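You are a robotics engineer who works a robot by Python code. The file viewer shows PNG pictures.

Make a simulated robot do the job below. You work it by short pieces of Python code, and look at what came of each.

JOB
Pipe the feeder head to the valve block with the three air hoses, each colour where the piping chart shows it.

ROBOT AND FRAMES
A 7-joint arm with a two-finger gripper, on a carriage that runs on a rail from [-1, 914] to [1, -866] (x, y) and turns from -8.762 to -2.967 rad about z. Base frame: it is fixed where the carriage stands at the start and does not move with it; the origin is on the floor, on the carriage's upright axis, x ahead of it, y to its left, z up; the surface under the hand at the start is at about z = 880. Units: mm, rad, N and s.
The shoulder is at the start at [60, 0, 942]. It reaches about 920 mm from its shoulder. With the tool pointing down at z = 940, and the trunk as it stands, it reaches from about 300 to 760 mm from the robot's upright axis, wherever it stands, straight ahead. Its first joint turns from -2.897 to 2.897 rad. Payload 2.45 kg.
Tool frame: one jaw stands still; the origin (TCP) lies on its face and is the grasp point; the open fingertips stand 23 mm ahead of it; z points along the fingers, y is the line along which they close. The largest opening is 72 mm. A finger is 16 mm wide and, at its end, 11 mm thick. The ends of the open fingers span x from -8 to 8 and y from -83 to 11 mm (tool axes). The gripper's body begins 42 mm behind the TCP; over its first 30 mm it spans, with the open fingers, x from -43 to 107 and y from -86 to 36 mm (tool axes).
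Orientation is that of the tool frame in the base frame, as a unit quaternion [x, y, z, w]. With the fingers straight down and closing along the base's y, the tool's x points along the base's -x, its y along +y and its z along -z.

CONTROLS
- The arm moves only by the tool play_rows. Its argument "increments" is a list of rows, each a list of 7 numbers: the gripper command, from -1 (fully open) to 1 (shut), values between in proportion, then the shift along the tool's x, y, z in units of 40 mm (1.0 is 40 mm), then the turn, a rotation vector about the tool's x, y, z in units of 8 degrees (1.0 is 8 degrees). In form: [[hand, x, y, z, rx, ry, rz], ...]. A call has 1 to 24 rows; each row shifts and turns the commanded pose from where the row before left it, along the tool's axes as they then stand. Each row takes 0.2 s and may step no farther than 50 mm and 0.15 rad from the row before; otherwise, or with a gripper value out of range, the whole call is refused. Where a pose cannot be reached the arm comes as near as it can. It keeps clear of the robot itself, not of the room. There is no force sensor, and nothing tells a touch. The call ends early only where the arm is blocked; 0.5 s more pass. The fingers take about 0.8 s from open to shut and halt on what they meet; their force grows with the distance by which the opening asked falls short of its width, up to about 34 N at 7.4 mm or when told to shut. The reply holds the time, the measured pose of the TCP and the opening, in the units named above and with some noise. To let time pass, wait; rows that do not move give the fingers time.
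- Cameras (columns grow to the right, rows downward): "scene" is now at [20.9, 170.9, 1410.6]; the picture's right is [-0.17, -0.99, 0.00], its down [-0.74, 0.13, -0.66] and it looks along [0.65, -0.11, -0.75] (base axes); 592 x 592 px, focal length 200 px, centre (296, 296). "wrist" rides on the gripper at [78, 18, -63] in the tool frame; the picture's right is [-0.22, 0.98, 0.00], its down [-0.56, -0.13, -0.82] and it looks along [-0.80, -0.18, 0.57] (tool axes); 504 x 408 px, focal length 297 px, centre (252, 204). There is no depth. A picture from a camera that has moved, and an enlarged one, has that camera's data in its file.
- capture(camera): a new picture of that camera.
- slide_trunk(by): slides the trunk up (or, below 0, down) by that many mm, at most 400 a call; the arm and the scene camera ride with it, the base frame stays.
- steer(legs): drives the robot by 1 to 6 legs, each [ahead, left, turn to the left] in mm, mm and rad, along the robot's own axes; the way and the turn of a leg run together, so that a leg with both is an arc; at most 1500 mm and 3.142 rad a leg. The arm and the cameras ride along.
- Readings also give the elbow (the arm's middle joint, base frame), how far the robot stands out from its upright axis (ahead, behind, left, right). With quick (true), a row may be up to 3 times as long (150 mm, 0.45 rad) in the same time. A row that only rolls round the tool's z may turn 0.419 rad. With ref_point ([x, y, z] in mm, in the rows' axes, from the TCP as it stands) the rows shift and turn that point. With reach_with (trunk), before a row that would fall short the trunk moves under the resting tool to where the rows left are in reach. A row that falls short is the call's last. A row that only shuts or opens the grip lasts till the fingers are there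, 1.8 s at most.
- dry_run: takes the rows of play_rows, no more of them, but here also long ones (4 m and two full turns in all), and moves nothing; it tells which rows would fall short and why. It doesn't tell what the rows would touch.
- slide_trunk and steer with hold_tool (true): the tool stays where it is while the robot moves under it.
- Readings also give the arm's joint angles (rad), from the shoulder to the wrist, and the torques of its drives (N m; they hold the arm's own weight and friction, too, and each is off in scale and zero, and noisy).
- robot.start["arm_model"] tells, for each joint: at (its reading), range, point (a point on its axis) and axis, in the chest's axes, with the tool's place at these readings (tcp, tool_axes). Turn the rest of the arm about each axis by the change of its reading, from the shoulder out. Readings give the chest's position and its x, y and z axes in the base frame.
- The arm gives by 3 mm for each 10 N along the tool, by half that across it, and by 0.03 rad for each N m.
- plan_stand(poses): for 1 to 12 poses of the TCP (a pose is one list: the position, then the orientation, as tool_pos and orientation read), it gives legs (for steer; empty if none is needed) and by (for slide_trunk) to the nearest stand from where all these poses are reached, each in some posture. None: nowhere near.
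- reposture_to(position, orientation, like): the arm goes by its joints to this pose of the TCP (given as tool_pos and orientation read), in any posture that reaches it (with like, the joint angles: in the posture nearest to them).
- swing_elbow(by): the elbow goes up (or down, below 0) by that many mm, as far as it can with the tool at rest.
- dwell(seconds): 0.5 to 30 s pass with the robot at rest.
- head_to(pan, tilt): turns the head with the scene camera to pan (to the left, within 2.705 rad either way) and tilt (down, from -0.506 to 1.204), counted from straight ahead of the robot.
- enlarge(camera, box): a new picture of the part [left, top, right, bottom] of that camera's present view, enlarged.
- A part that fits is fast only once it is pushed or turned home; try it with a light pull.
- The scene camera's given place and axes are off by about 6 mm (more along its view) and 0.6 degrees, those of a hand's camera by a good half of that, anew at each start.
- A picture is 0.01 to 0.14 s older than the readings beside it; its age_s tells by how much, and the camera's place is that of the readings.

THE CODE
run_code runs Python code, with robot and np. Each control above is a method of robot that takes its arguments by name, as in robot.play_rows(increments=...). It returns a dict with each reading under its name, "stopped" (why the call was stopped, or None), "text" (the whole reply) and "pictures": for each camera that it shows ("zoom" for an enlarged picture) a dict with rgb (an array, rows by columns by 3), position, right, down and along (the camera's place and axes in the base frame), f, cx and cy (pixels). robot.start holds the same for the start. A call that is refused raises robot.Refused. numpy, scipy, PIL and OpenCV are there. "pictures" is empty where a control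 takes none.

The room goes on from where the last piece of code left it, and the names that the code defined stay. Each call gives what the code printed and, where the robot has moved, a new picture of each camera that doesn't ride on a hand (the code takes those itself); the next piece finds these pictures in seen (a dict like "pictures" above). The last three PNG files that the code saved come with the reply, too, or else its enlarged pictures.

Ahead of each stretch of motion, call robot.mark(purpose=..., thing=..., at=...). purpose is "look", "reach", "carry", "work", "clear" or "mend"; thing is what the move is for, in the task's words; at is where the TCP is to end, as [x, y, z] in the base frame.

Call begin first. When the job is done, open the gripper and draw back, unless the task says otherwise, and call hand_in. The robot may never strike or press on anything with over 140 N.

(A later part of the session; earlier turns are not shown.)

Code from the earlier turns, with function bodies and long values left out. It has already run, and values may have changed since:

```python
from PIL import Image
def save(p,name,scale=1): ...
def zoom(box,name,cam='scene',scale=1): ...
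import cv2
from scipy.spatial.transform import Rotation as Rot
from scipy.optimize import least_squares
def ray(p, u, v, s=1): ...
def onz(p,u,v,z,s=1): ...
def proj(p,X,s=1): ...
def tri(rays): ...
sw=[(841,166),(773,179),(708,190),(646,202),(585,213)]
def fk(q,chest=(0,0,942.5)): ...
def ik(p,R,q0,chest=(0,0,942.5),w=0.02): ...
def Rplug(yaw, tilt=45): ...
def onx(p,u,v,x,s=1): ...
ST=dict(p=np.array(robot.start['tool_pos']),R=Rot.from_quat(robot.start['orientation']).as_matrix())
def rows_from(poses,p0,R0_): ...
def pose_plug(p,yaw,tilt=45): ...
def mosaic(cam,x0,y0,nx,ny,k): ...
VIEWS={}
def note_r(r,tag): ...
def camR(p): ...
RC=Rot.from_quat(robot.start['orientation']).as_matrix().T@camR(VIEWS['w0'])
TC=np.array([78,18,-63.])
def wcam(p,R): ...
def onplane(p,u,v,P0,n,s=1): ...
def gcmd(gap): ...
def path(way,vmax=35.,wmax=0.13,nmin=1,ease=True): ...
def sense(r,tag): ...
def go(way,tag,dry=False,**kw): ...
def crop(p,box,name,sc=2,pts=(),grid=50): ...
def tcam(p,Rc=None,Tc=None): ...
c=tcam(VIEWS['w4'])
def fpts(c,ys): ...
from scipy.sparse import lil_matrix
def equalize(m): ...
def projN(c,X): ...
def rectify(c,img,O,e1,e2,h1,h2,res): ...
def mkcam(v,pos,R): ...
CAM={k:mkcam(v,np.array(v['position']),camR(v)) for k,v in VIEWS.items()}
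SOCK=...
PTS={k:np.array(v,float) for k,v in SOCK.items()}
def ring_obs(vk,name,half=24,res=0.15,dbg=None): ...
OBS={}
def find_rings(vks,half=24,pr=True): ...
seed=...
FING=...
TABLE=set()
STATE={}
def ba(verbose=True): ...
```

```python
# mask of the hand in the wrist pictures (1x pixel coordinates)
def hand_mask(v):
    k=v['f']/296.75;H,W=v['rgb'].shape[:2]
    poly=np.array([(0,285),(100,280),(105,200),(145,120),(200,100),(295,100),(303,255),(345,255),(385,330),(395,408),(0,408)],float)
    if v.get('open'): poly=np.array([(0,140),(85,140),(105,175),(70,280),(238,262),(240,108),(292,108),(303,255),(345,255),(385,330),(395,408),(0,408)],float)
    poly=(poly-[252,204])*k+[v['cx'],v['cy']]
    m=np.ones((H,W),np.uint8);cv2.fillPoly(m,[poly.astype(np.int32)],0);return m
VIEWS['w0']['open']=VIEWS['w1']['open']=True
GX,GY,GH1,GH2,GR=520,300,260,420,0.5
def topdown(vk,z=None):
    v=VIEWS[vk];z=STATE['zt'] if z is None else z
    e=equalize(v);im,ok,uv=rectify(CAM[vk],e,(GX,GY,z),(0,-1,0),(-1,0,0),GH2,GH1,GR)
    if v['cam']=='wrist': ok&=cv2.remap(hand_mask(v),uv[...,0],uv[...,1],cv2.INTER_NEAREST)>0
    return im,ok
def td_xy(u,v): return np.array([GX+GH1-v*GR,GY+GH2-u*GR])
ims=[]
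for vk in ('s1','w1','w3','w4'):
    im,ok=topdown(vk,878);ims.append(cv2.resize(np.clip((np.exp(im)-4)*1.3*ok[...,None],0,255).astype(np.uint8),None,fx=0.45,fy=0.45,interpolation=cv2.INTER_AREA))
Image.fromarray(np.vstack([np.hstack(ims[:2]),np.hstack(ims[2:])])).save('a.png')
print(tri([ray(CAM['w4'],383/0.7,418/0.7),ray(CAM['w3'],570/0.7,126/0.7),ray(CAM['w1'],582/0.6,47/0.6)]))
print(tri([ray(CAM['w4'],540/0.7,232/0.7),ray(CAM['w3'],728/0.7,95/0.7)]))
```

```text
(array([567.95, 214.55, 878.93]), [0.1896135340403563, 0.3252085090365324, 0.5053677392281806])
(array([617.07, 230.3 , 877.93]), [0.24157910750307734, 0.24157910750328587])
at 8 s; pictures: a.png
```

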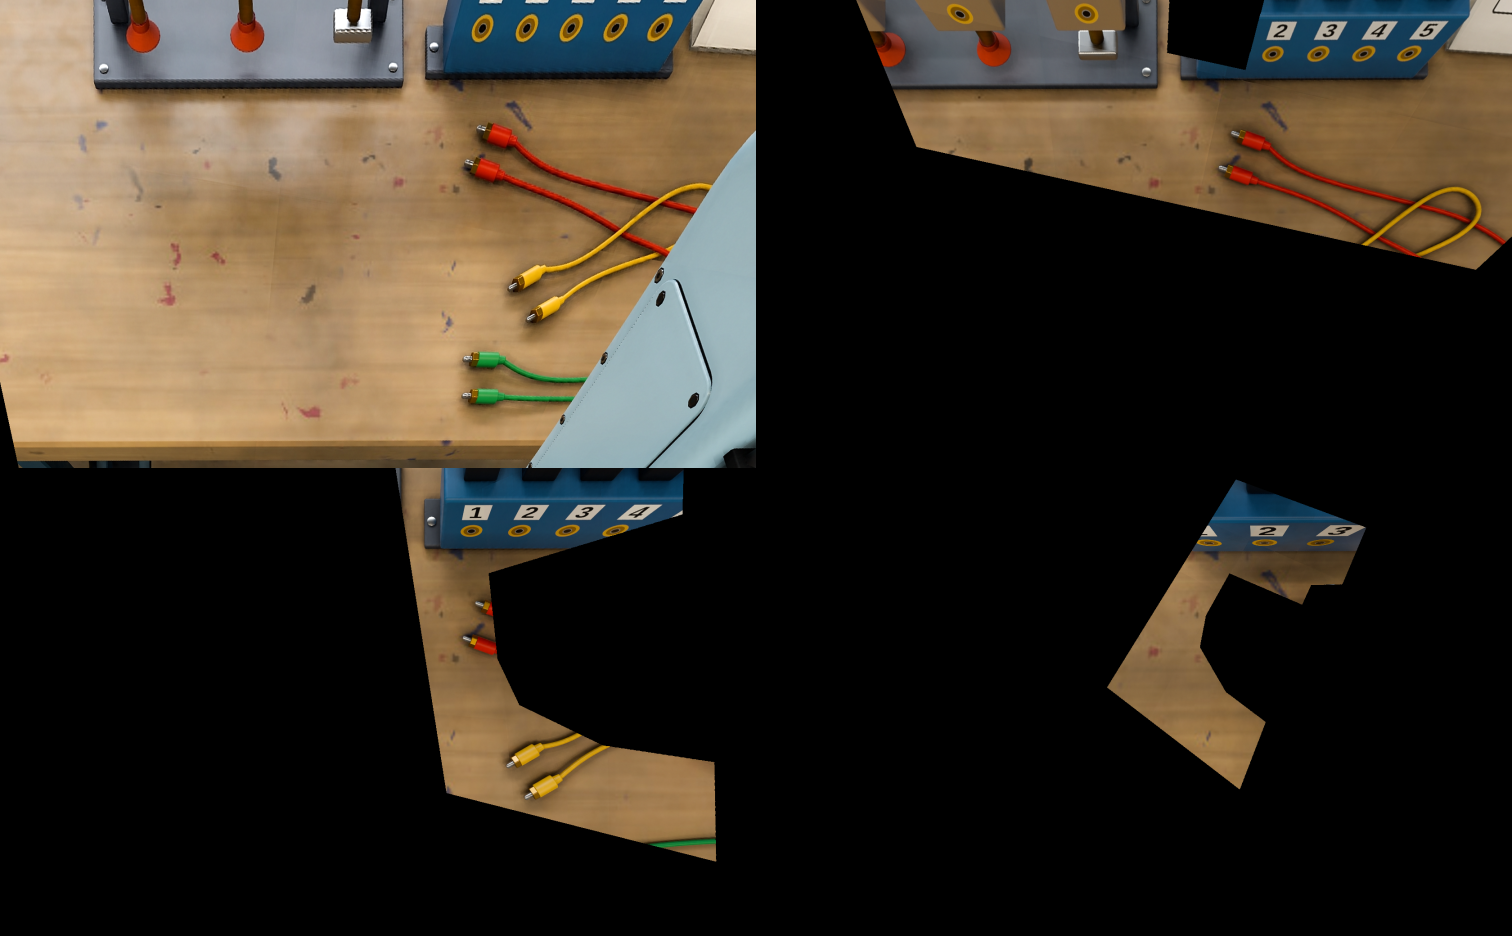

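```python
def bandpass(im,ok):
    w=ok.astype(np.float32)[...,None]
    def g(s): return cv2.GaussianBlur(im*w,(0,0),s/GR)/(cv2.GaussianBlur(w,(0,0),s/GR)[...,None]+1e-4)
    return ((g(0.9)-g(5))*w).astype(np.float32)
def tablemask(im,ok):
    rgb=np.exp(im);r,g,b=rgb[...,0],rgb[...,1],rgb[...,2]
    bad=(r>2.6*g)|(g>1.25*r)|((g>3.3*b)&(r>3.3*b))|((b>1.05*r)&(g>1.05*r))
    bad=cv2.morphologyEx(bad.astype(np.uint8),cv2.MORPH_OPEN,np.ones((3,3)))
    bad=cv2.dilate(bad,cv2.getStructuringElement(cv2.MORPH_ELLIPSE,(25,25)))>0
    v=np.arange(im.shape[0])[:,None]*GR;x=GX+GH1-v
    return ok&~bad&(x<670)&(x>298)
STATE['zt']=878.5;STATE['g'][12]=878.5
im,ok=topdown('s1');okr=tablemask(im,ok);REF=bandpass(im,okr)
HP=18
er=cv2.erode(okr.astype(np.uint8),np.ones((2*HP+1,2*HP+1)))
eig=sum(cv2.cornerMinEigenVal(REF[...,c],15,3) for c in range(3));eig=cv2.GaussianBlur(eig,(0,0),4)*er
mx=cv2.dilate(eig,np.ones((31,31)));vv,uu=np.where((eig==mx)&(eig>0));o=np.argsort(-eig[vv,uu])[:90];vv,uu=vv[o],uu[o]
TEMPL={}
for i,(u,v) in enumerate(zip(uu,vv)):
    n='t%d'%i;X=np.r_[td_xy(u,v),STATE['zt']];PTS[n]=X;TABLE.add(n);OBS[('s1',n)]=(proj(CAM['s1'],X),0.7);TEMPL[n]=REF[v-HP:v+HP+1,u-HP:u+HP+1].copy()
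def match_table(vk,S=10,thr=0.85):
    im,ok=topdown(vk);ok=tablemask(im,ok);B=bandpass(im,ok);cnt=0
    for n,T in TEMPL.items():
        OBS.pop((vk,n),None)
        X=PTS[n];u=int(round((GY+GH2-X[1])/GR));v=int(round((GX+GH1-X[0])/GR))
        if u<HP+S or v<HP+S or u>=B.shape[1]-HP-S or v>=B.shape[0]-HP-S: continue
        if ok[v-HP:v+HP+1,u-HP:u+HP+1].mean()<0.97: continue
        m=cv2.matchTemplate(B[v-HP-S:v+HP+S+1,u-HP-S:u+HP+S+1],T,cv2.TM_CCOEFF_NORMED)
        j,i=np.unravel_index(m.argmax(),m.shape)
        if m[j,i]<thr or i in(0,2*S) or j in(0,2*S): continue
        g=np.array([m[j,i+1]-m[j,i-1],m[j+1,i]-m[j-1,i]])/2
        Hh=np.array([[m[j,i+1]-2*m[j,i]+m[j,i-1],(m[j+1,i+1]-m[j+1,i-1]-m[j-1,i+1]+m[j-1,i-1])/4],[0,m[j+1,i]-2*m[j,i]+m[j-1,i]]]);Hh[1,0]=Hh[0,1]
        ev=np.linalg.eigvalsh(-Hh)
        if ev[0]<0.004: continue
        d=-np.linalg.solve(Hh,g)
        if np.abs(d).max()>1.2: continue
        Xo=np.r_[td_xy(u+i-S+d[0],v+j-S+d[1]),STATE['zt']];c=CAM[vk]
        dist=(Xo-c['position'])@c['along']
        OBS[(vk,n)]=(proj(c,Xo),max(0.6,(0.12+1.5*(1-m[j,i]))*c['f']/dist));cnt+=1
    return cnt
for it in range(2):
    print([(vk,match_table(vk)) for vk in VIEWS if vk!='s1'])
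    ba(it==1)
```

```text
[('s0', 58), ('w0', 9), ('w1', 13), ('w2', 4), ('w3', 4), ('w4', 6), ('s4', 65)]
[('s0', 60), ('w0', 9), ('w1', 13), ('w2', 4), ('w3', 4), ('w4', 5), ('s4', 65)]
iters 5 wrist mount [ 0.07  3.96 -1.34  7.76  1.02 -1.66] sd [0.22 0.36 0.69 1.23 1.28 1.04]
scene mount [ 2.36  7.34  2.01 -2.88  7.72  9.27]
table,finger [878.84   7.53 -30.27   0.48   0.2   -0.31   0.51   0.  ] sd [0.93 0.07 0.46] Tc [ 76.84  17.8  -67.01]
finger res [-0.29 -0.83  0.09  1.58 -0.63 -0.07  1.1  -1.04 -1.12  0.32  0.68 -0.92 -0.39  0.39  0.83 -0.33  0.08  2.45 -0.67 -1.22]
s0 68 med 0.09 max 4.49 [ 0.12  0.09  0.18 -0.11  0.27  0.08]
w0 14 med 0.14 max 2.42 [-0.01  0.21  0.6   0.11 -0.27  0.34]
s1 81 med 0.08 max 1.80 [-0.21 -0.18 -0.12  0.17 -0.22 -0.33]
w1 19 med 0.11 max 0.77 [-0.22 -0.15 -0.76  0.67  0.63 -0.56]
w2 9 med 0.17 max 1.48 [ 0.34  0.06 -0.07  0.74 -0.32 -0.15]
w3 8 med 0.09 max 0.20 [-0.09  0.49  0.61 -0.18 -0.05  0.66]
w4 8 med 0.07 max 0.26 [ 0.07 -0.58 -0.25  0.15  0.35 -0.16]
s4 70 med 0.09 max 1.40 [ 0.01  0.07 -0.17 -0.05 -0.01  0.08]
v1 [684.86 203.76 923.79] [0.59 0.48 0.89]
v2 [684.92 158.8  923.79] [0.58 0.48 0.89]
v3 [684.97 113.83 923.8 ] [0.59 0.49 0.89]
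v4 [685.05  68.86 923.78] [0.62 0.53 0.91]
v5 [685.17  23.87 923.74] [0.66 0.58 0.92]
BLOW [684.63 333.7  970.73] [0.74 0.59 0.91]
CARRY [684.43 443.59 970.75] [0.79 0.76 0.9 ]
LIFT [684.29 553.53 970.74] [1.11 0.99 0.97]
at 8 s; pictures: none, as the robot has not moved
```

```python
a=crop(VIEWS['w3'],(790,210,1110,530),None,3,grid=20)
b=crop(VIEWS['w1'],(810,100,990,300),None,4.8,grid=20)
Image.fromarray(np.hstack([a,b])).save('a.png')
crop(VIEWS['w3'],(60,360,440,680),'b.png',3,grid=20);
```

```text
at 8 s; pictures: a.png, b.png
```

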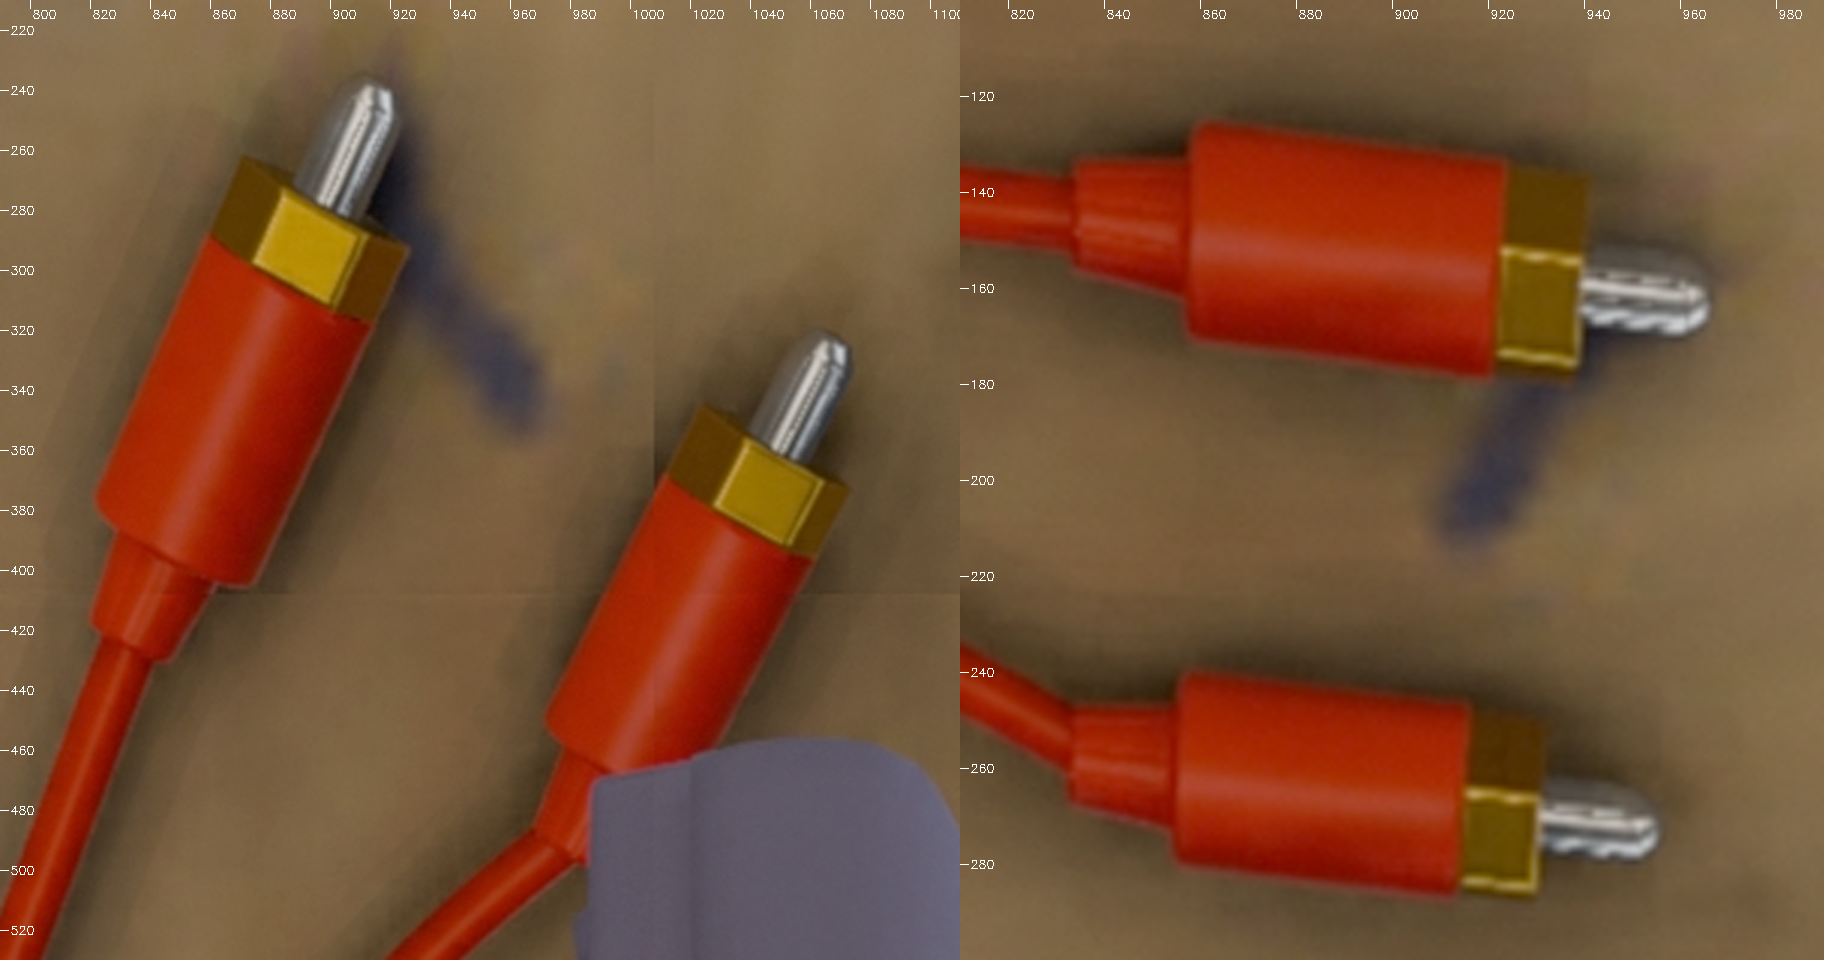

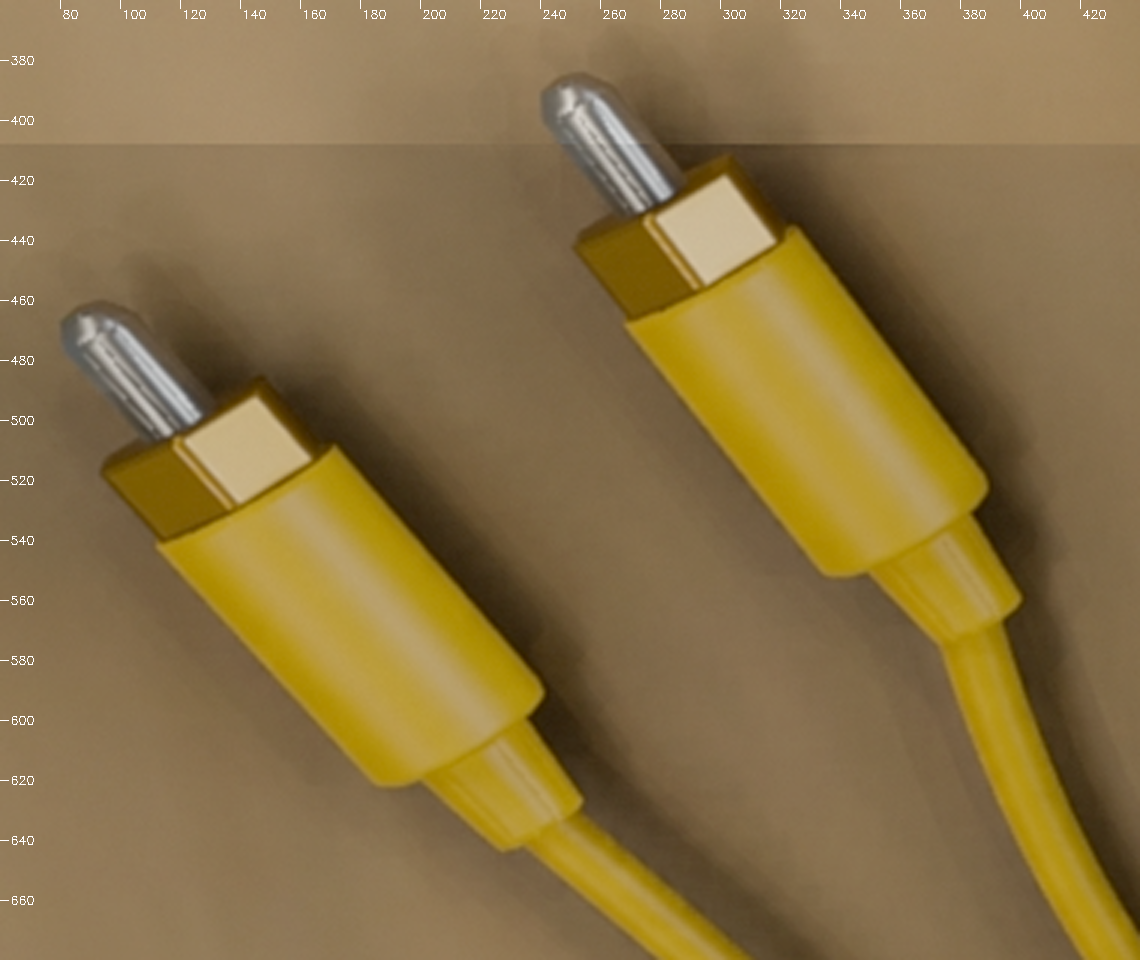

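```python
DIM=dict(rb=6.5,Lb=20.,Lh=5.,Lt=14.,rt=2.6)
def dirv(yaw,pit): 
    y=np.radians(yaw);p=np.radians(pit);return np.array([np.cos(y)*np.cos(p),np.sin(y)*np.cos(p),np.sin(p)])
def contour(c,A,d,D):
    v=c['position']-A;vp=v-(v@d)*d;L=np.linalg.norm(vp);e1=vp/L;e2=np.cross(d,e1)
    P=[];N=[];K=[]
    for kind,r,ss in (('b',D['rb'],np.linspace(-D['Lb']+1.5,-0.8,12)),('t',D['rt'],np.linspace(D['Lh']+2,D['Lt']-D['rt']-0.3,5))):
        a=np.arccos(r/L)
        for sg in (-1,1):
            n=np.cos(a)*e1+sg*np.sin(a)*e2
            for s in ss: P.append(A+s*d+r*n);N.append(n);K.append(kind+('L' if sg<0 else 'R'))
    for a in np.radians(np.linspace(-60,60,9)):
        P.append(A+D['rb']*(np.cos(a)*e1+np.sin(a)*e2));N.append(d);K.append('f')
    C=A+d*(D['Lt']-D['rt']);w=c['position']-C;w/=np.linalg.norm(w);f1=d-(d@w)*w;f1/=np.linalg.norm(f1);f2=np.cross(w,f1)
    for a in np.radians(np.linspace(-60,60,7)):
        n=np.cos(a)*f1+np.sin(a)*f2;P.append(C+D['rt']*n);N.append(n);K.append('d')
    return np.array(P),np.array(N),K
def chroma(v):
    if 'ch' not in v:
        l=np.log(v['rgb'].astype(np.float32)+12);m=l.mean(-1,keepdims=True);v['ch']=cv2.GaussianBlur(np.concatenate([l-m,0.15*m],-1),(0,0),0.8)
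    return v['ch']
def edges(v,c,A,d,D,rng,mask=None):
    P,N,K=contour(c,A,d,D);uv,dep=projN(c,P)
    # image normal: perpendicular to the image of the contour's tangent
    W=P-c['position'];Tn=np.array([np.cross(n,np.cross(d,P[i]-A)*0+W[i]) if K[i]!='f' else np.cross(d,P[i]-A) for i,n in enumerate(N)])
    t2=projN(c,P+0.01*Tn/np.linalg.norm(Tn,axis=1)[:,None])[0]-uv;t2/=np.linalg.norm(t2,axis=1)[:,None]
    n2=np.c_[t2[:,1],-t2[:,0]];n2*=np.sign(((projN(c,P+0.01*N)[0]-uv)*n2).sum(1))[:,None]
    sc=c['f']/dep.mean();R=max(2.5,rng*sc);o=np.arange(-R,R+.01,0.25)
    S=uv[:,None,:]+o[None,:,None]*n2[:,None,:]-0.5
    pr=cv2.remap(chroma(v),S[...,0].astype(np.float32),S[...,1].astype(np.float32),cv2.INTER_LINEAR)
    g=np.linalg.norm(np.gradient(pr,axis=1),axis=2);j=g.argmax(1);ok=(j>1)&(j<len(o)-2)&(g.max(1)>0.008)
    off=np.array([(lambda w,oo:(w*oo).sum()/(w.sum()+1e-9))(np.clip(g[i,max(0,j[i]-6):j[i]+7]-0.5*g[i,j[i]],0,None),o[max(0,j[i]-6):j[i]+7]) for i in range(len(j))])
    H,Wd=v['rgb'].shape[:2];ok&=(uv[:,0]>R)&(uv[:,1]>R)&(uv[:,0]<Wd-R)&(uv[:,1]<H-R)
    if mask is not None: ok&=cv2.remap(mask,S[...,0].astype(np.float32),S[...,1].astype(np.float32),cv2.INTER_NEAREST).min(1)>0
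    return uv+off[:,None]*n2,n2,ok,K,sc
def finger_mask(v,gap,mar=3):
    k=v['f']/1187.;H,W=v['rgb'].shape[:2];m=np.ones((H,W),np.uint8)
    fx=np.array([(982,469),(1060,452),(1110,475),(1145,620),(1200,1070),(1024,1080),(974,990)],float)
    c=tcam(VIEWS['w4'],*STATE['hand'])
    mv=np.array([proj(c,X) for X in [(7.6,-gap-.3,23.5),(-7.6,-gap-.3,23.5),(-7.6,-gap-.3,-31),(7.6,-gap-18,-31),(7.6,-gap-16,0),(7.6,-gap-11,20),(7.6,-gap-8,23.5)]])
    for p in (fx,mv,np.array([(0,1160),(1320,1050),(1500,1300),(1600,1632),(0,1632)])):
        cv2.fillPoly(m,[np.round((p-[1008,816])*k+[v['cx'],v['cy']]).astype(np.int32)],0)
    return cv2.erode(m,np.ones((2*mar+1,2*mar+1)))
def fit_plug(vcs,x0,prior=None,freeD=False,rngs=(2,1,0.5,0.4)):
    x=np.array(list(x0)+[DIM['rb'],DIM['Lt'],DIM['rt']],float)
    def Dof(x): return dict(DIM,rb=x[5],Lt=x[6],rt=x[7])
    for rng in rngs:
        E=[edges(v,c,x[:3],dirv(x[3],x[4]),Dof(x),rng,m) for v,c,m in vcs]
        def f(x):
            o=[]
            for (v,c,m),(e,n2,ok,K,sc) in zip(vcs,E):
                w=np.array([1 if k[0] in 'bf' else 0.5 for k in K])
                o.append((((projN(c,contour(c,x[:3],dirv(x[3],x[4]),Dof(x))[0])[0]-e)*n2).sum(1)*w)[ok]/max(0.4,0.06*sc))
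            o.append((x[5:]-[DIM['rb'],DIM['Lt'],DIM['rt']])/(1. if freeD else 0.002))
            if prior is not None: o.append(prior(x))
            return np.concatenate(o)
        s=least_squares(f,x,loss='soft_l1');x=s.x
    sd=np.sqrt(np.diag(np.linalg.pinv(s.jac.T@s.jac)))
    return x,sd,np.median(np.abs(s.fun)),[int(e[2].sum()) for e in E]
def show_plug(v,c,x,name=None,sc=None,pad=40):
    uv=projN(c,contour(c,x[:3],dirv(x[3],x[4]),dict(DIM,rb=x[5],Lt=x[6],rt=x[7]))[0])[0];m=uv.mean(0);h=np.abs(uv-m).max()+pad
    im=crop(v,(m[0]-h,m[1]-h,m[0]+h,m[1]+h),None,sc or 480/(2*h),uv,grid=0)
    if name: Image.fromarray(im).save(name)
    return im
def montage(ims,name,n=4):
    h=max(i.shape[0] for i in ims);w=max(i.shape[1] for i in ims);M=np.zeros((h*((len(ims)+n-1)//n),w*min(n,len(ims)),3),np.uint8)
    for k,i in enumerate(ims): M[k//n*h:k//n*h+i.shape[0],k%n*w:k%n*w+i.shape[1]]=i
    Image.fromarray(M).save(name)
zt=STATE['zt'];PL={}
init={'r1':(('w3',(1036,382),(995,462)),['w3','w1','w4','s1']),'r2':(('w3',(887,303),(847,393)),['w3','w1','s0','s1']),'y1':(('w3',(297,451),(362,540)),['w3','s0','s1']),'y2':(('w3',(142,525),(215,607)),['w3','s0','s1'])}
ims=[]
for n,((vk,a,b),vks) in init.items():
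    A=onz(CAM[vk],*a,zt+6.5);B=onz(CAM[vk],*b,zt+6.5)
    vcs=[(VIEWS[k],CAM[k],finger_mask(VIEWS[k],72 if VIEWS[k].get('open') else 23.6) if k[0]=='w' else None) for k in vks]
    x,sd,med,cnt=fit_plug(vcs,list(A)+[np.degrees(np.arctan2(*(A-B)[1::-1])),0],freeD=True)
    PL[n]=x;print(n,x,'h',x[2]-zt,sd,med,cnt,'Lb',np.linalg.norm(A-B))
    ims+=[show_plug(v,c,x,pad=20) for v,c,m in vcs[:3]]
montage(ims,'a.png',3)
```

```text
r1 [622.9  179.7  885.79  69.93   0.12   6.73  15.11   2.73] h 6.9505659062381255 [0.02 0.04 0.05 0.1  0.25 0.02 0.07 0.03] 0.4124473571231289 [47, 50, 31, 43] Lb 21.3512117856411
r2 [585.34 193.24 885.86  69.75  -0.3    6.76  14.89   2.72] h 7.022162628209571 [0.03 0.06 0.09 0.19 0.44 0.02 0.11 0.06] 0.4384586398001603 [49, 50, 49, 43] Lb 22.072917634581444
y1 [458.31 147.36 886.33 122.16  -0.24   6.91  14.83   2.25] h 7.492696228639147 [0.04 0.07 0.08 0.18 0.36 0.03 0.1  0.06] 0.9137087086332245 [47, 50, 48] Lb 22.428940602668884
y2 [424.35 127.67 886.4  121.99  -0.86   6.71  14.89   2.26] h 7.561059965490131 [0.04 0.07 0.08 0.22 0.39 0.03 0.1  0.06] 1.0764783049749023 [45, 45, 43] Lb 21.97275801480606
at 8 s; pictures: a.png
```

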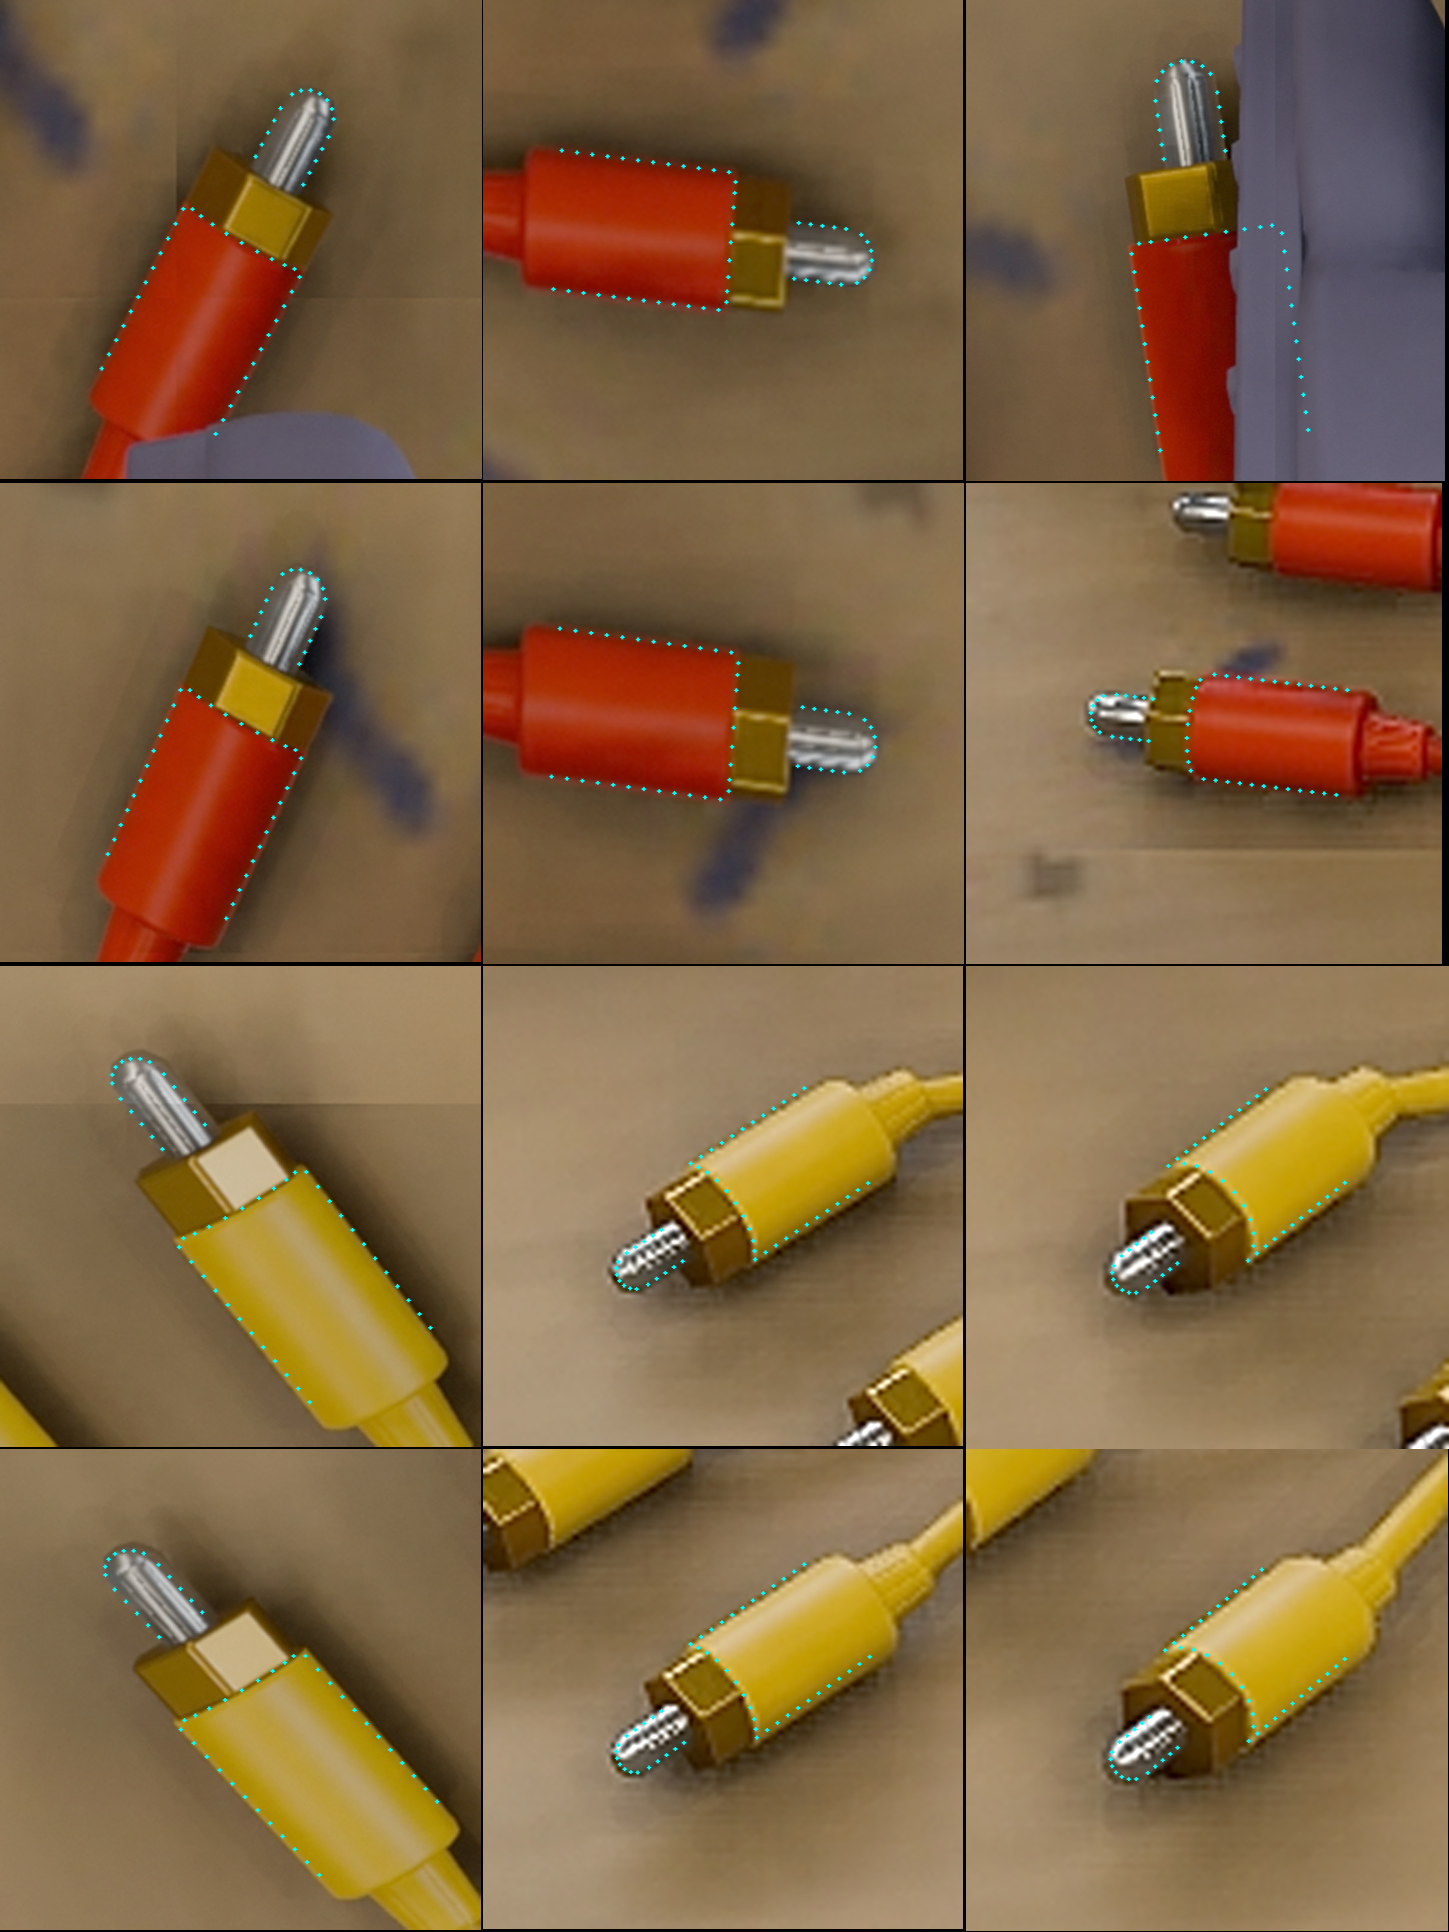

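```python
DIM.update(rb=6.75,Lb=22.,Lh=6.,Lt=15.,rt=2.7)
def tool_of(vk):
    Rc,Tc=STATE['hand'];c=CAM[vk];R=np.c_[c['right'],c['down'],c['along']]@Rc.T
    return c['position']-R@Tc,R
def set_err(vk):
    p,R=tool_of(vk);ST['ep']=p-ST['p'];ST['eR']=R@ST['R'].T
    print('true tcp',p,'err',ST['ep'],'rot err mrad',Rot.from_matrix(ST['eR']).as_rotvec()*1000)
def cmd(p,R,g): return (np.array(p,float)-ST['ep'],ST['eR'].T@R,g)
def grasp_pose(x,clear=1.0,up=0.,s=-7.,tilt=45):
    R=Rplug(x[3],tilt);d=dirv(x[3],0)
    P=np.array([x[0],x[1],STATE['zt']+7.0+up])+s*d
    return P-R@np.array([0,-7-clear,22.5]),R
def look(vk,gap=None,solve=True,pr=False):
    v=VIEWS[vk]=mosaic('wrist',0,0,4,3,4)
    R=camR(v);m=STATE['g'][:6];CAM[vk]=mkcam(v,np.array(v['position'])+R@m[:3],R@Rot.from_rotvec(m[3:]/1000).as_matrix())
    if solve:
        for it in range(2):
            n=match_table(vk)
            for s_ in SOCK: OBS.pop((vk,s_),None)
            find_rings([vk],16,pr=pr and it==1)
            if any(o[0]==vk for o in OBS): ba(False)
        print(vk,'features',{n:round(float(e),1) for (k,n),e in STATE['res'].items() if k==vk},'delta',STATE.get(vk))
    set_err(vk);save(v,vk+'.png',0.6)
set_err('w4')
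x=PL['r1'];g24=gcmd(24)
way=[cmd(*grasp_pose(x,3.5,16),g24),cmd(*grasp_pose(x,1.5,0.3),g24)]
print(way[-1][0])
robot.mark(purpose='reach',thing='red air hose, far plug',at=[float(a) for a in grasp_pose(x)[0]])
r=go(way,'r1 down',vmax=14)
look('w5')
```

```text
true tcp [633.63 168.17 945.92] err [ 1.19 -0.51 -1.99] rot err mrad [4.94 0.09 2.7 ]
[621.83 155.77 904.04]
r1 down stopped: None t 9.3 pos [622.4, 157.2, 902.4] ori [0.759, 0.528, 0.313, -0.218] gap 23.6
   q [0.234, 0.723, -0.22, 1.609, 0.654, 1.389, 0.513] tau [-0.49, -21.54, -0.46, -9.53, 0.73, 0.73, 0.11] elbow [346.0, 163.1, 1219.8] base [3.1, 239.5, -0.003] chest [-0.2, 241.6, 942.5]
   cam-based tcp [621.43 156.63 902.53] cmd [621.83 155.77 904.04] diff [-0.4   0.86 -1.51] rot diff mrad [3.85 1.25 1.56]
w5 features {'t3': 0.3, 'v2': 0.0} delta [ 0.69 -0.32  0.12 -0.04 -0.05 -0.  ]
true tcp [622.12 156.31 902.65] err [ 0.28  0.54 -1.39] rot err mrad [3.82 1.2  1.56]
at 9 s; pictures: scene, w5.png
```

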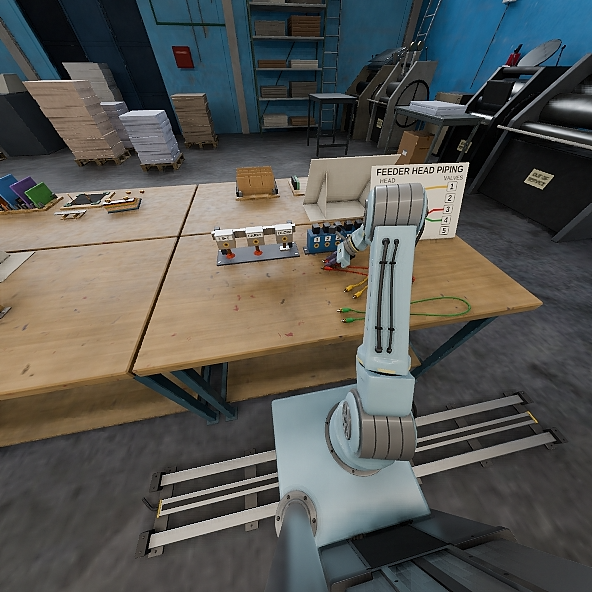

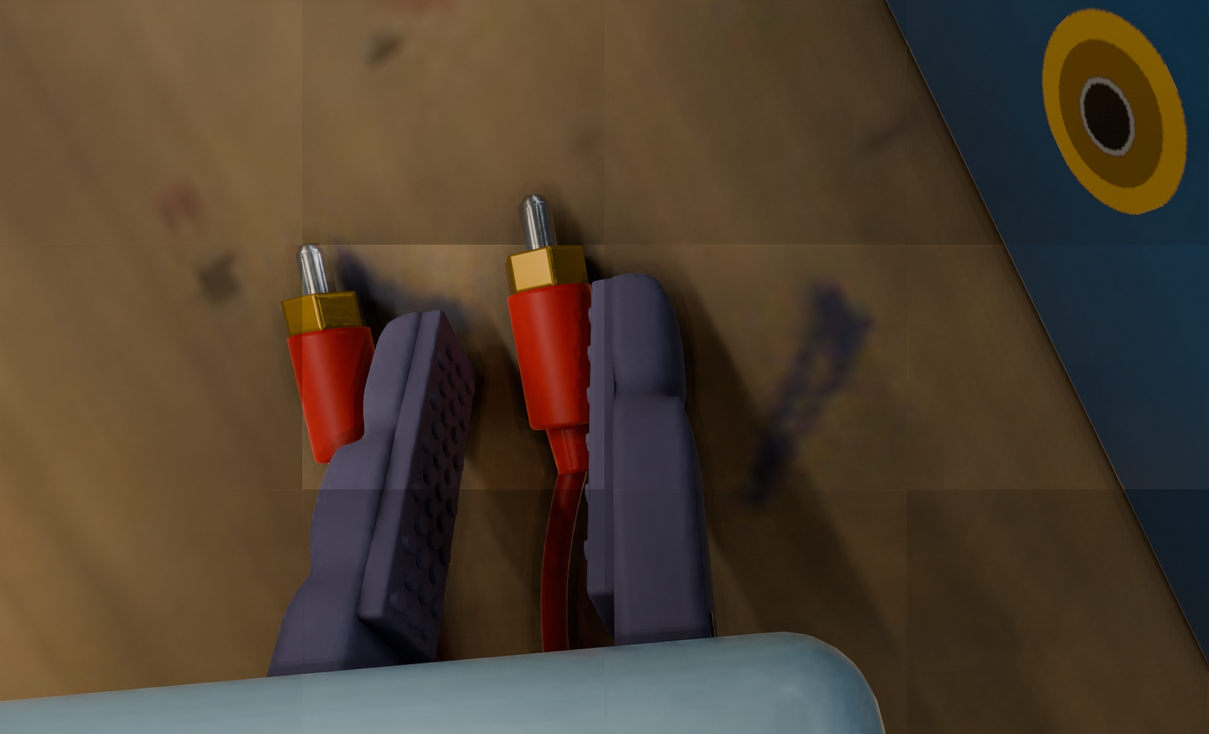

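```python
def plug_in_tool(vk,x):
    p,R=tool_of(vk);A=R.T@(x[:3]-p);d=R.T@dirv(x[3],x[4]);return A,d
v=VIEWS['w5'];x,sd,med,cnt=fit_plug([(v,CAM['w5'],finger_mask(v,23.6))],PL['r1'][:5],prior=lambda x:np.array([(x[2]-STATE['zt']-7)/1.,x[4]/0.3]))
print(x,sd,med,cnt,plug_in_tool('w5',x))
p,R=tool_of('w5');print('corner height',(p+R@[-8,0,23])[2]-STATE['zt'])
def rows(poses,tag):
    r=robot.play_rows(increments=rows_from(poses,ST['p'],ST['R']));ST['p'],ST['R'],ST['g']=poses[-1]
    if r['stopped']: print(r['text'])
    sense(r,tag);return r
pn=ST['p']+[0,0,-0.9]
r=rows([(pn,ST['R'],gcmd(18)),(pn,ST['R'],1.)],'r1 close')
look('w6')
```

```text
[622.41 180.31 884.54  69.32  -0.03   6.75  15.     2.7 ] [0.16 0.24 0.92 0.23 0.3  0.   0.   0.  ] 1.1173396500813646 [35] (array([ 3.24, -7.98, 28.81]), array([0.71, 0.01, 0.71]))
corner height 1.6016196320715608
r1 close stopped: None t 10.6 pos [622.9, 158.6, 902.5] ori [0.759, 0.528, 0.314, -0.218] gap 12.1
   q [0.236, 0.723, -0.218, 1.611, 0.654, 1.389, 0.511] tau [-0.49, -19.78, -0.5, -8.52, 0.44, 0.38, 0.02] elbow [346.0, 166.8, 1222.0] base [3.1, 239.5, -0.003] chest [-0.3, 241.6, 942.5]
   cam-based tcp [622.68 158.16 902.  ] cmd [621.83 155.77 903.14] diff [ 0.85  2.4  -1.14] rot diff mrad [7.1  0.75 1.04]
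w6 features {'t3': 0.5, 'v2': 0.1} delta [-0.75 -1.43  0.08 -0.02  0.06 -0.17]
true tcp [621.93 156.73 902.09] err [ 0.1   0.96 -1.05] rot err mrad [7.07 0.8  0.87]
at 11 s; pictures: scene, w6.png
```

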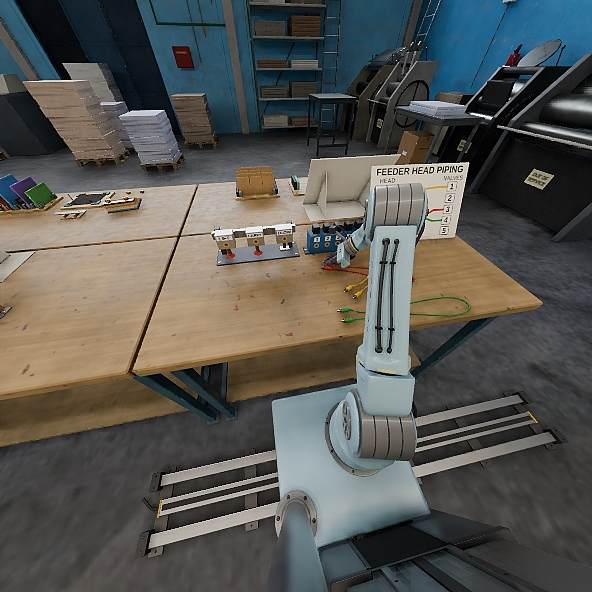

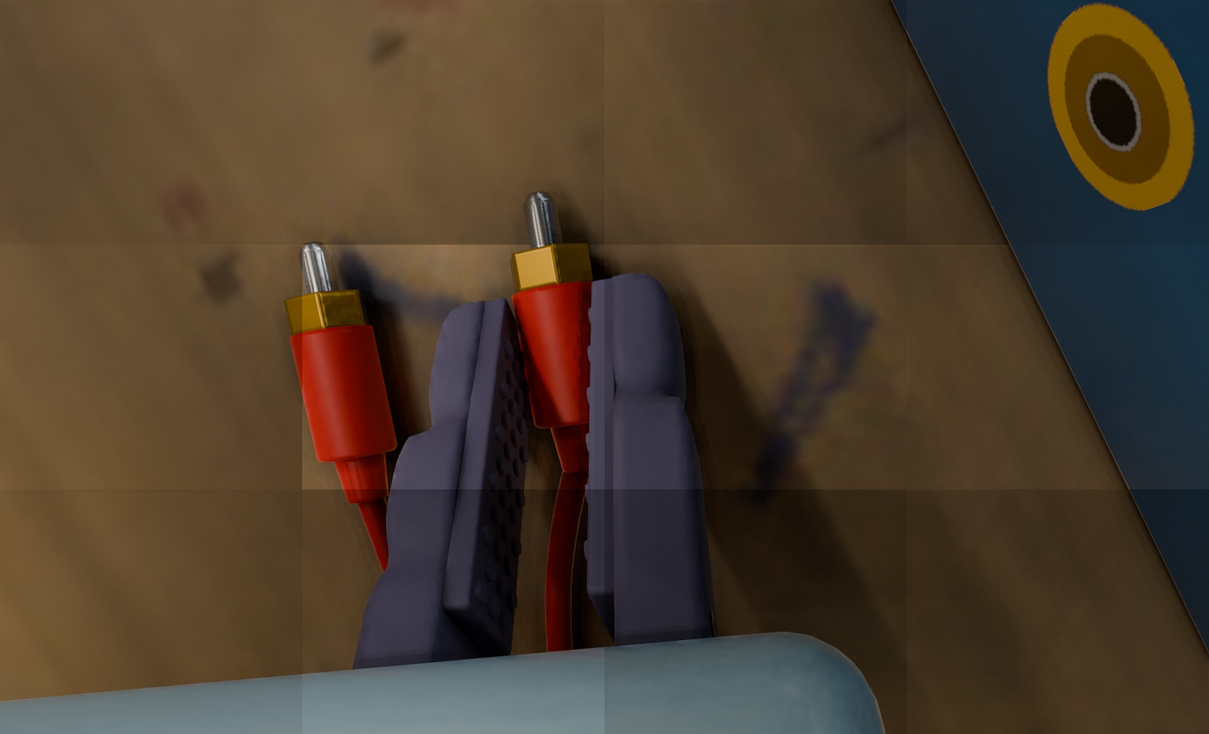

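```python
RV=Rplug(0,45)
def handcam(v):
    Rc,Tc=STATE['hand'];return mkcam(v,RV@Tc,RV@Rc)
IH={}
def inhand(tag,gap=12.1,x0=None,prior=None,show=True):
    v=mosaic('wrist',186,66,1,2,6);c=handcam(v);m=finger_mask(v,gap,2)
    x0=[22.5,6.2,-16,0,0] if x0 is None else x0
    x,sd,med,cnt=fit_plug([(v,c,m)],x0,prior=prior,rngs=(1.2,0.6,0.3,0.25))
    print(tag,'in hand',x[:5],'sd',sd[:5],round(med,2),cnt,'tip',x[:3]+dirv(x[3],x[4])*DIM['Lt'])
    IH[tag]=(v,x)
    if show: show_plug(v,c,x,'ih.png',sc=1.5,pad=70)
    return x
p,R=tool_of('w6');M=RV@R.T
zup=M@[0,0,1.];print('up in hand frame',zup,'expected A z',STATE['zt']+7-p[2])
x=inhand('r1a')
print('height over table',(p+M.T@x[:3])[2]-STATE['zt'])
x2=inhand('r1b',prior=lambda x:np.array([((p+M.T@x[:3])[2]-STATE['zt']-7)/0.05,(dirv(x[3],x[4])@zup)/0.002]))
VIEWS['s6']=mosaic('scene',280,215,1,1,6);save(VIEWS['s6'],'s6.png',1.6)
```

```text
up in hand frame [0. 0. 1.] expected A z -15.930780063819952
r1a in hand [ 22.77   6.64 -17.17  -0.26   3.37] sd [0.42 0.36 1.87 0.36 1.57] 0.36 [20] tip [ 37.74   6.57 -16.29]
height over table 5.805393346037022
r1b in hand [ 22.25   6.46 -15.98   0.    -0.1 ] sd [0.03 0.07 0.05 0.28 0.11] 0.58 [18] tip [ 37.25   6.46 -16.01]
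at 11 s; pictures: ih.png, s6.png
```

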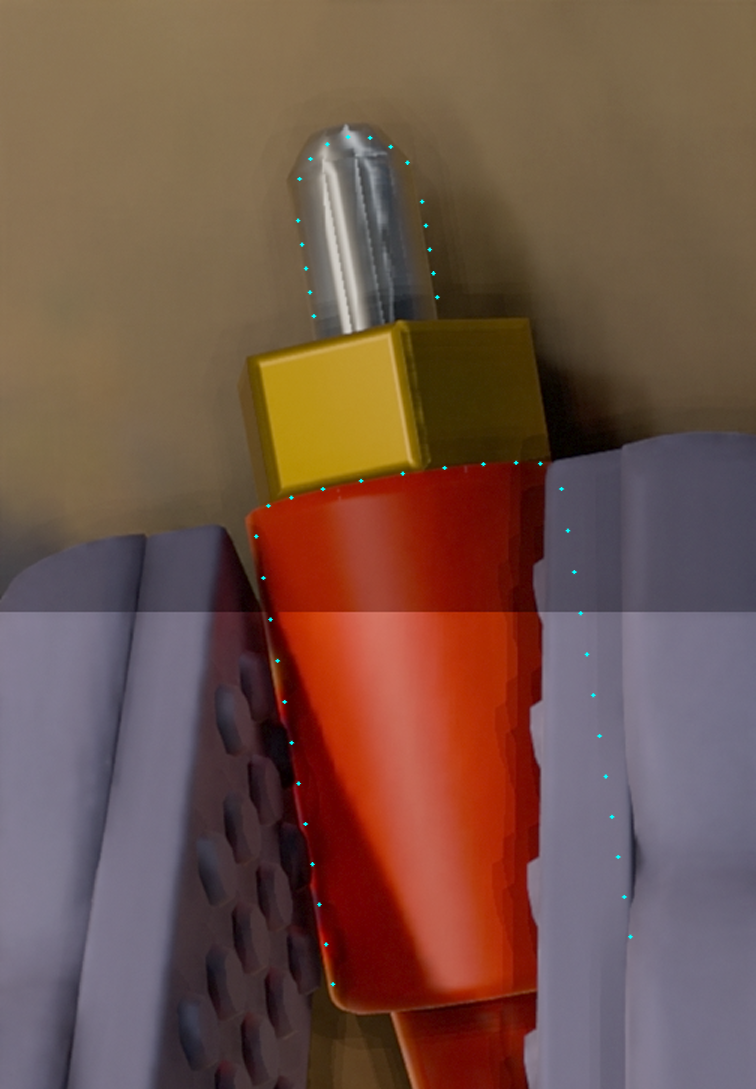

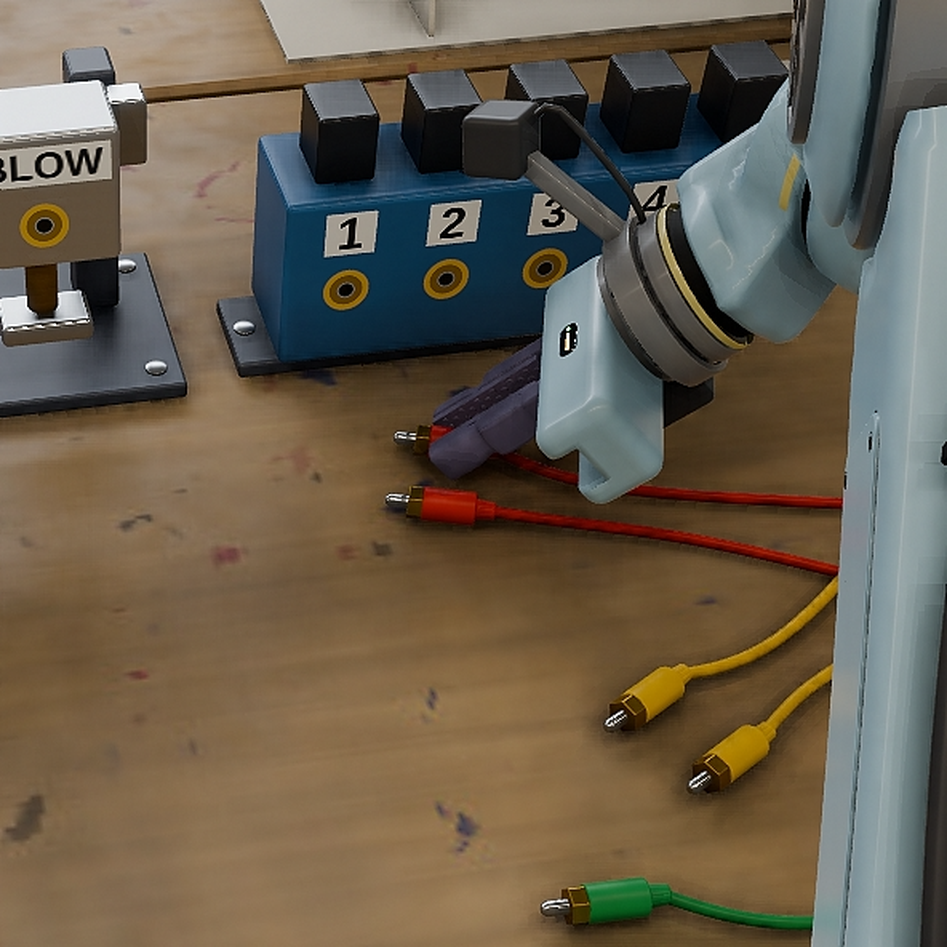

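```python
FY=0.1
def sock_pose(name,xh,gap,dz=0.,dy=0.):
    """tool pose with the plug's tip 'gap' mm before the socket's face, plug axis along the face normal"""
    d=dirv(xh[3],xh[4]);Q=(Rot.from_euler('z',FY,degrees=True)*Rot.from_euler('y',xh[4],degrees=True)*Rot.from_euler('z',-xh[3],degrees=True)).as_matrix()
    tip=xh[:3]+d*DIM['Lt']
    return PTS[name]-dirv(FY,0)*gap+[0,dy,dz]-Q@tip,Q@RV
def tip_error(vk,name,xh):
    p,R=tool_of(vk);M=R@RV.T;d=M@dirv(xh[3],xh[4]);tip=p+M@xh[:3]+d*DIM['Lt']
    e=tip-PTS[name];print('tip minus socket',e,'yaw %.2f pitch %.2f'%(np.degrees(np.arctan2(d[1],d[0]))-FY,np.degrees(np.arcsin(d[2]))));return e
XH=x2.copy();XH[3:5]=0
p,R=tool_of('w6');pe,Re=sock_pose('v3',XH,8)
ST['ep']=np.array([0.3,0.3,-1.4]);ST['eR']=Rot.from_rotvec([0.002,0.002,0.001]).as_matrix()
way=[cmd(p+[-3,0,22],R,1),cmd(np.array([616,128,941.]),Rplug(32),1),cmd(pe+[-14,0,0],Re,1),cmd(pe,Re,1)]
print(go(way,'',dry=True,vmax=22,wmax=0.12))
robot.mark(purpose='carry',thing='red air hose, plug to valve 3',at=[float(a) for a in sock_pose('v3',XH,-9)[0]])
r=go(way,'r1 to v3',vmax=22,wmax=0.12)
look('w7',pr=True);tip_error('w7','v3',XH)
```

```text
(13, 'every row is in reach')
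r1 to v3 stopped: None t 13.7 pos [639.6, 108.1, 940.0] ori [0.924, 0.001, 0.383, -0.001] gap 12.1
   q [-0.098, 0.539, -0.517, 1.915, 1.597, 0.503, 1.21] tau [-0.38, -18.41, -1.59, -10.14, 0.69, 0.52, 0.01] elbow [298.2, 246.6, 1273.7] base [3.1, 239.5, -0.003] chest [-0.3, 241.5, 942.5]
   cam-based tcp [640.47 110.34 940.31] cmd [639.32 107.44 941.51] diff [ 1.15  2.9  -1.2 ] rot diff mrad [2.95 1.35 4.03]
w7 v1 [103.86 410.92] r 10.11 [ 0.06 -0.03] 0.021 93 [684.9  204.6  924.19]
w7 v2 [474.79 328.33] r 10.06 [ 0.04 -0.04] 0.020 120 [685.01 159.53 924.21]
w7 v3 [897.24 234.2 ] r 10.03 [ 0.02 -0.05] 0.019 120 [685.12 114.52 924.27]
w7 v4 [1383.03  125.94] r 10.02 [ 0.01 -0.05] 0.018 120 [685.26  69.56 924.21]
w7 features {'t42': 0.4, 't7': 0.1, 'v1': 0.3, 'v2': 0.2, 'v3': 0.3, 'v4': 0.2} delta [-0.84 -1.1  -0.02  0.38 -0.1  -1.76]
true tcp [639.63 109.24 940.29] err [ 0.31  1.8  -1.22] rot err mrad [3.33 1.25 2.27]
tip minus socket [-8.24  1.31  0.1 ] yaw 0.07 pitch 0.04
at 14 s; pictures: scene, w7.png
```

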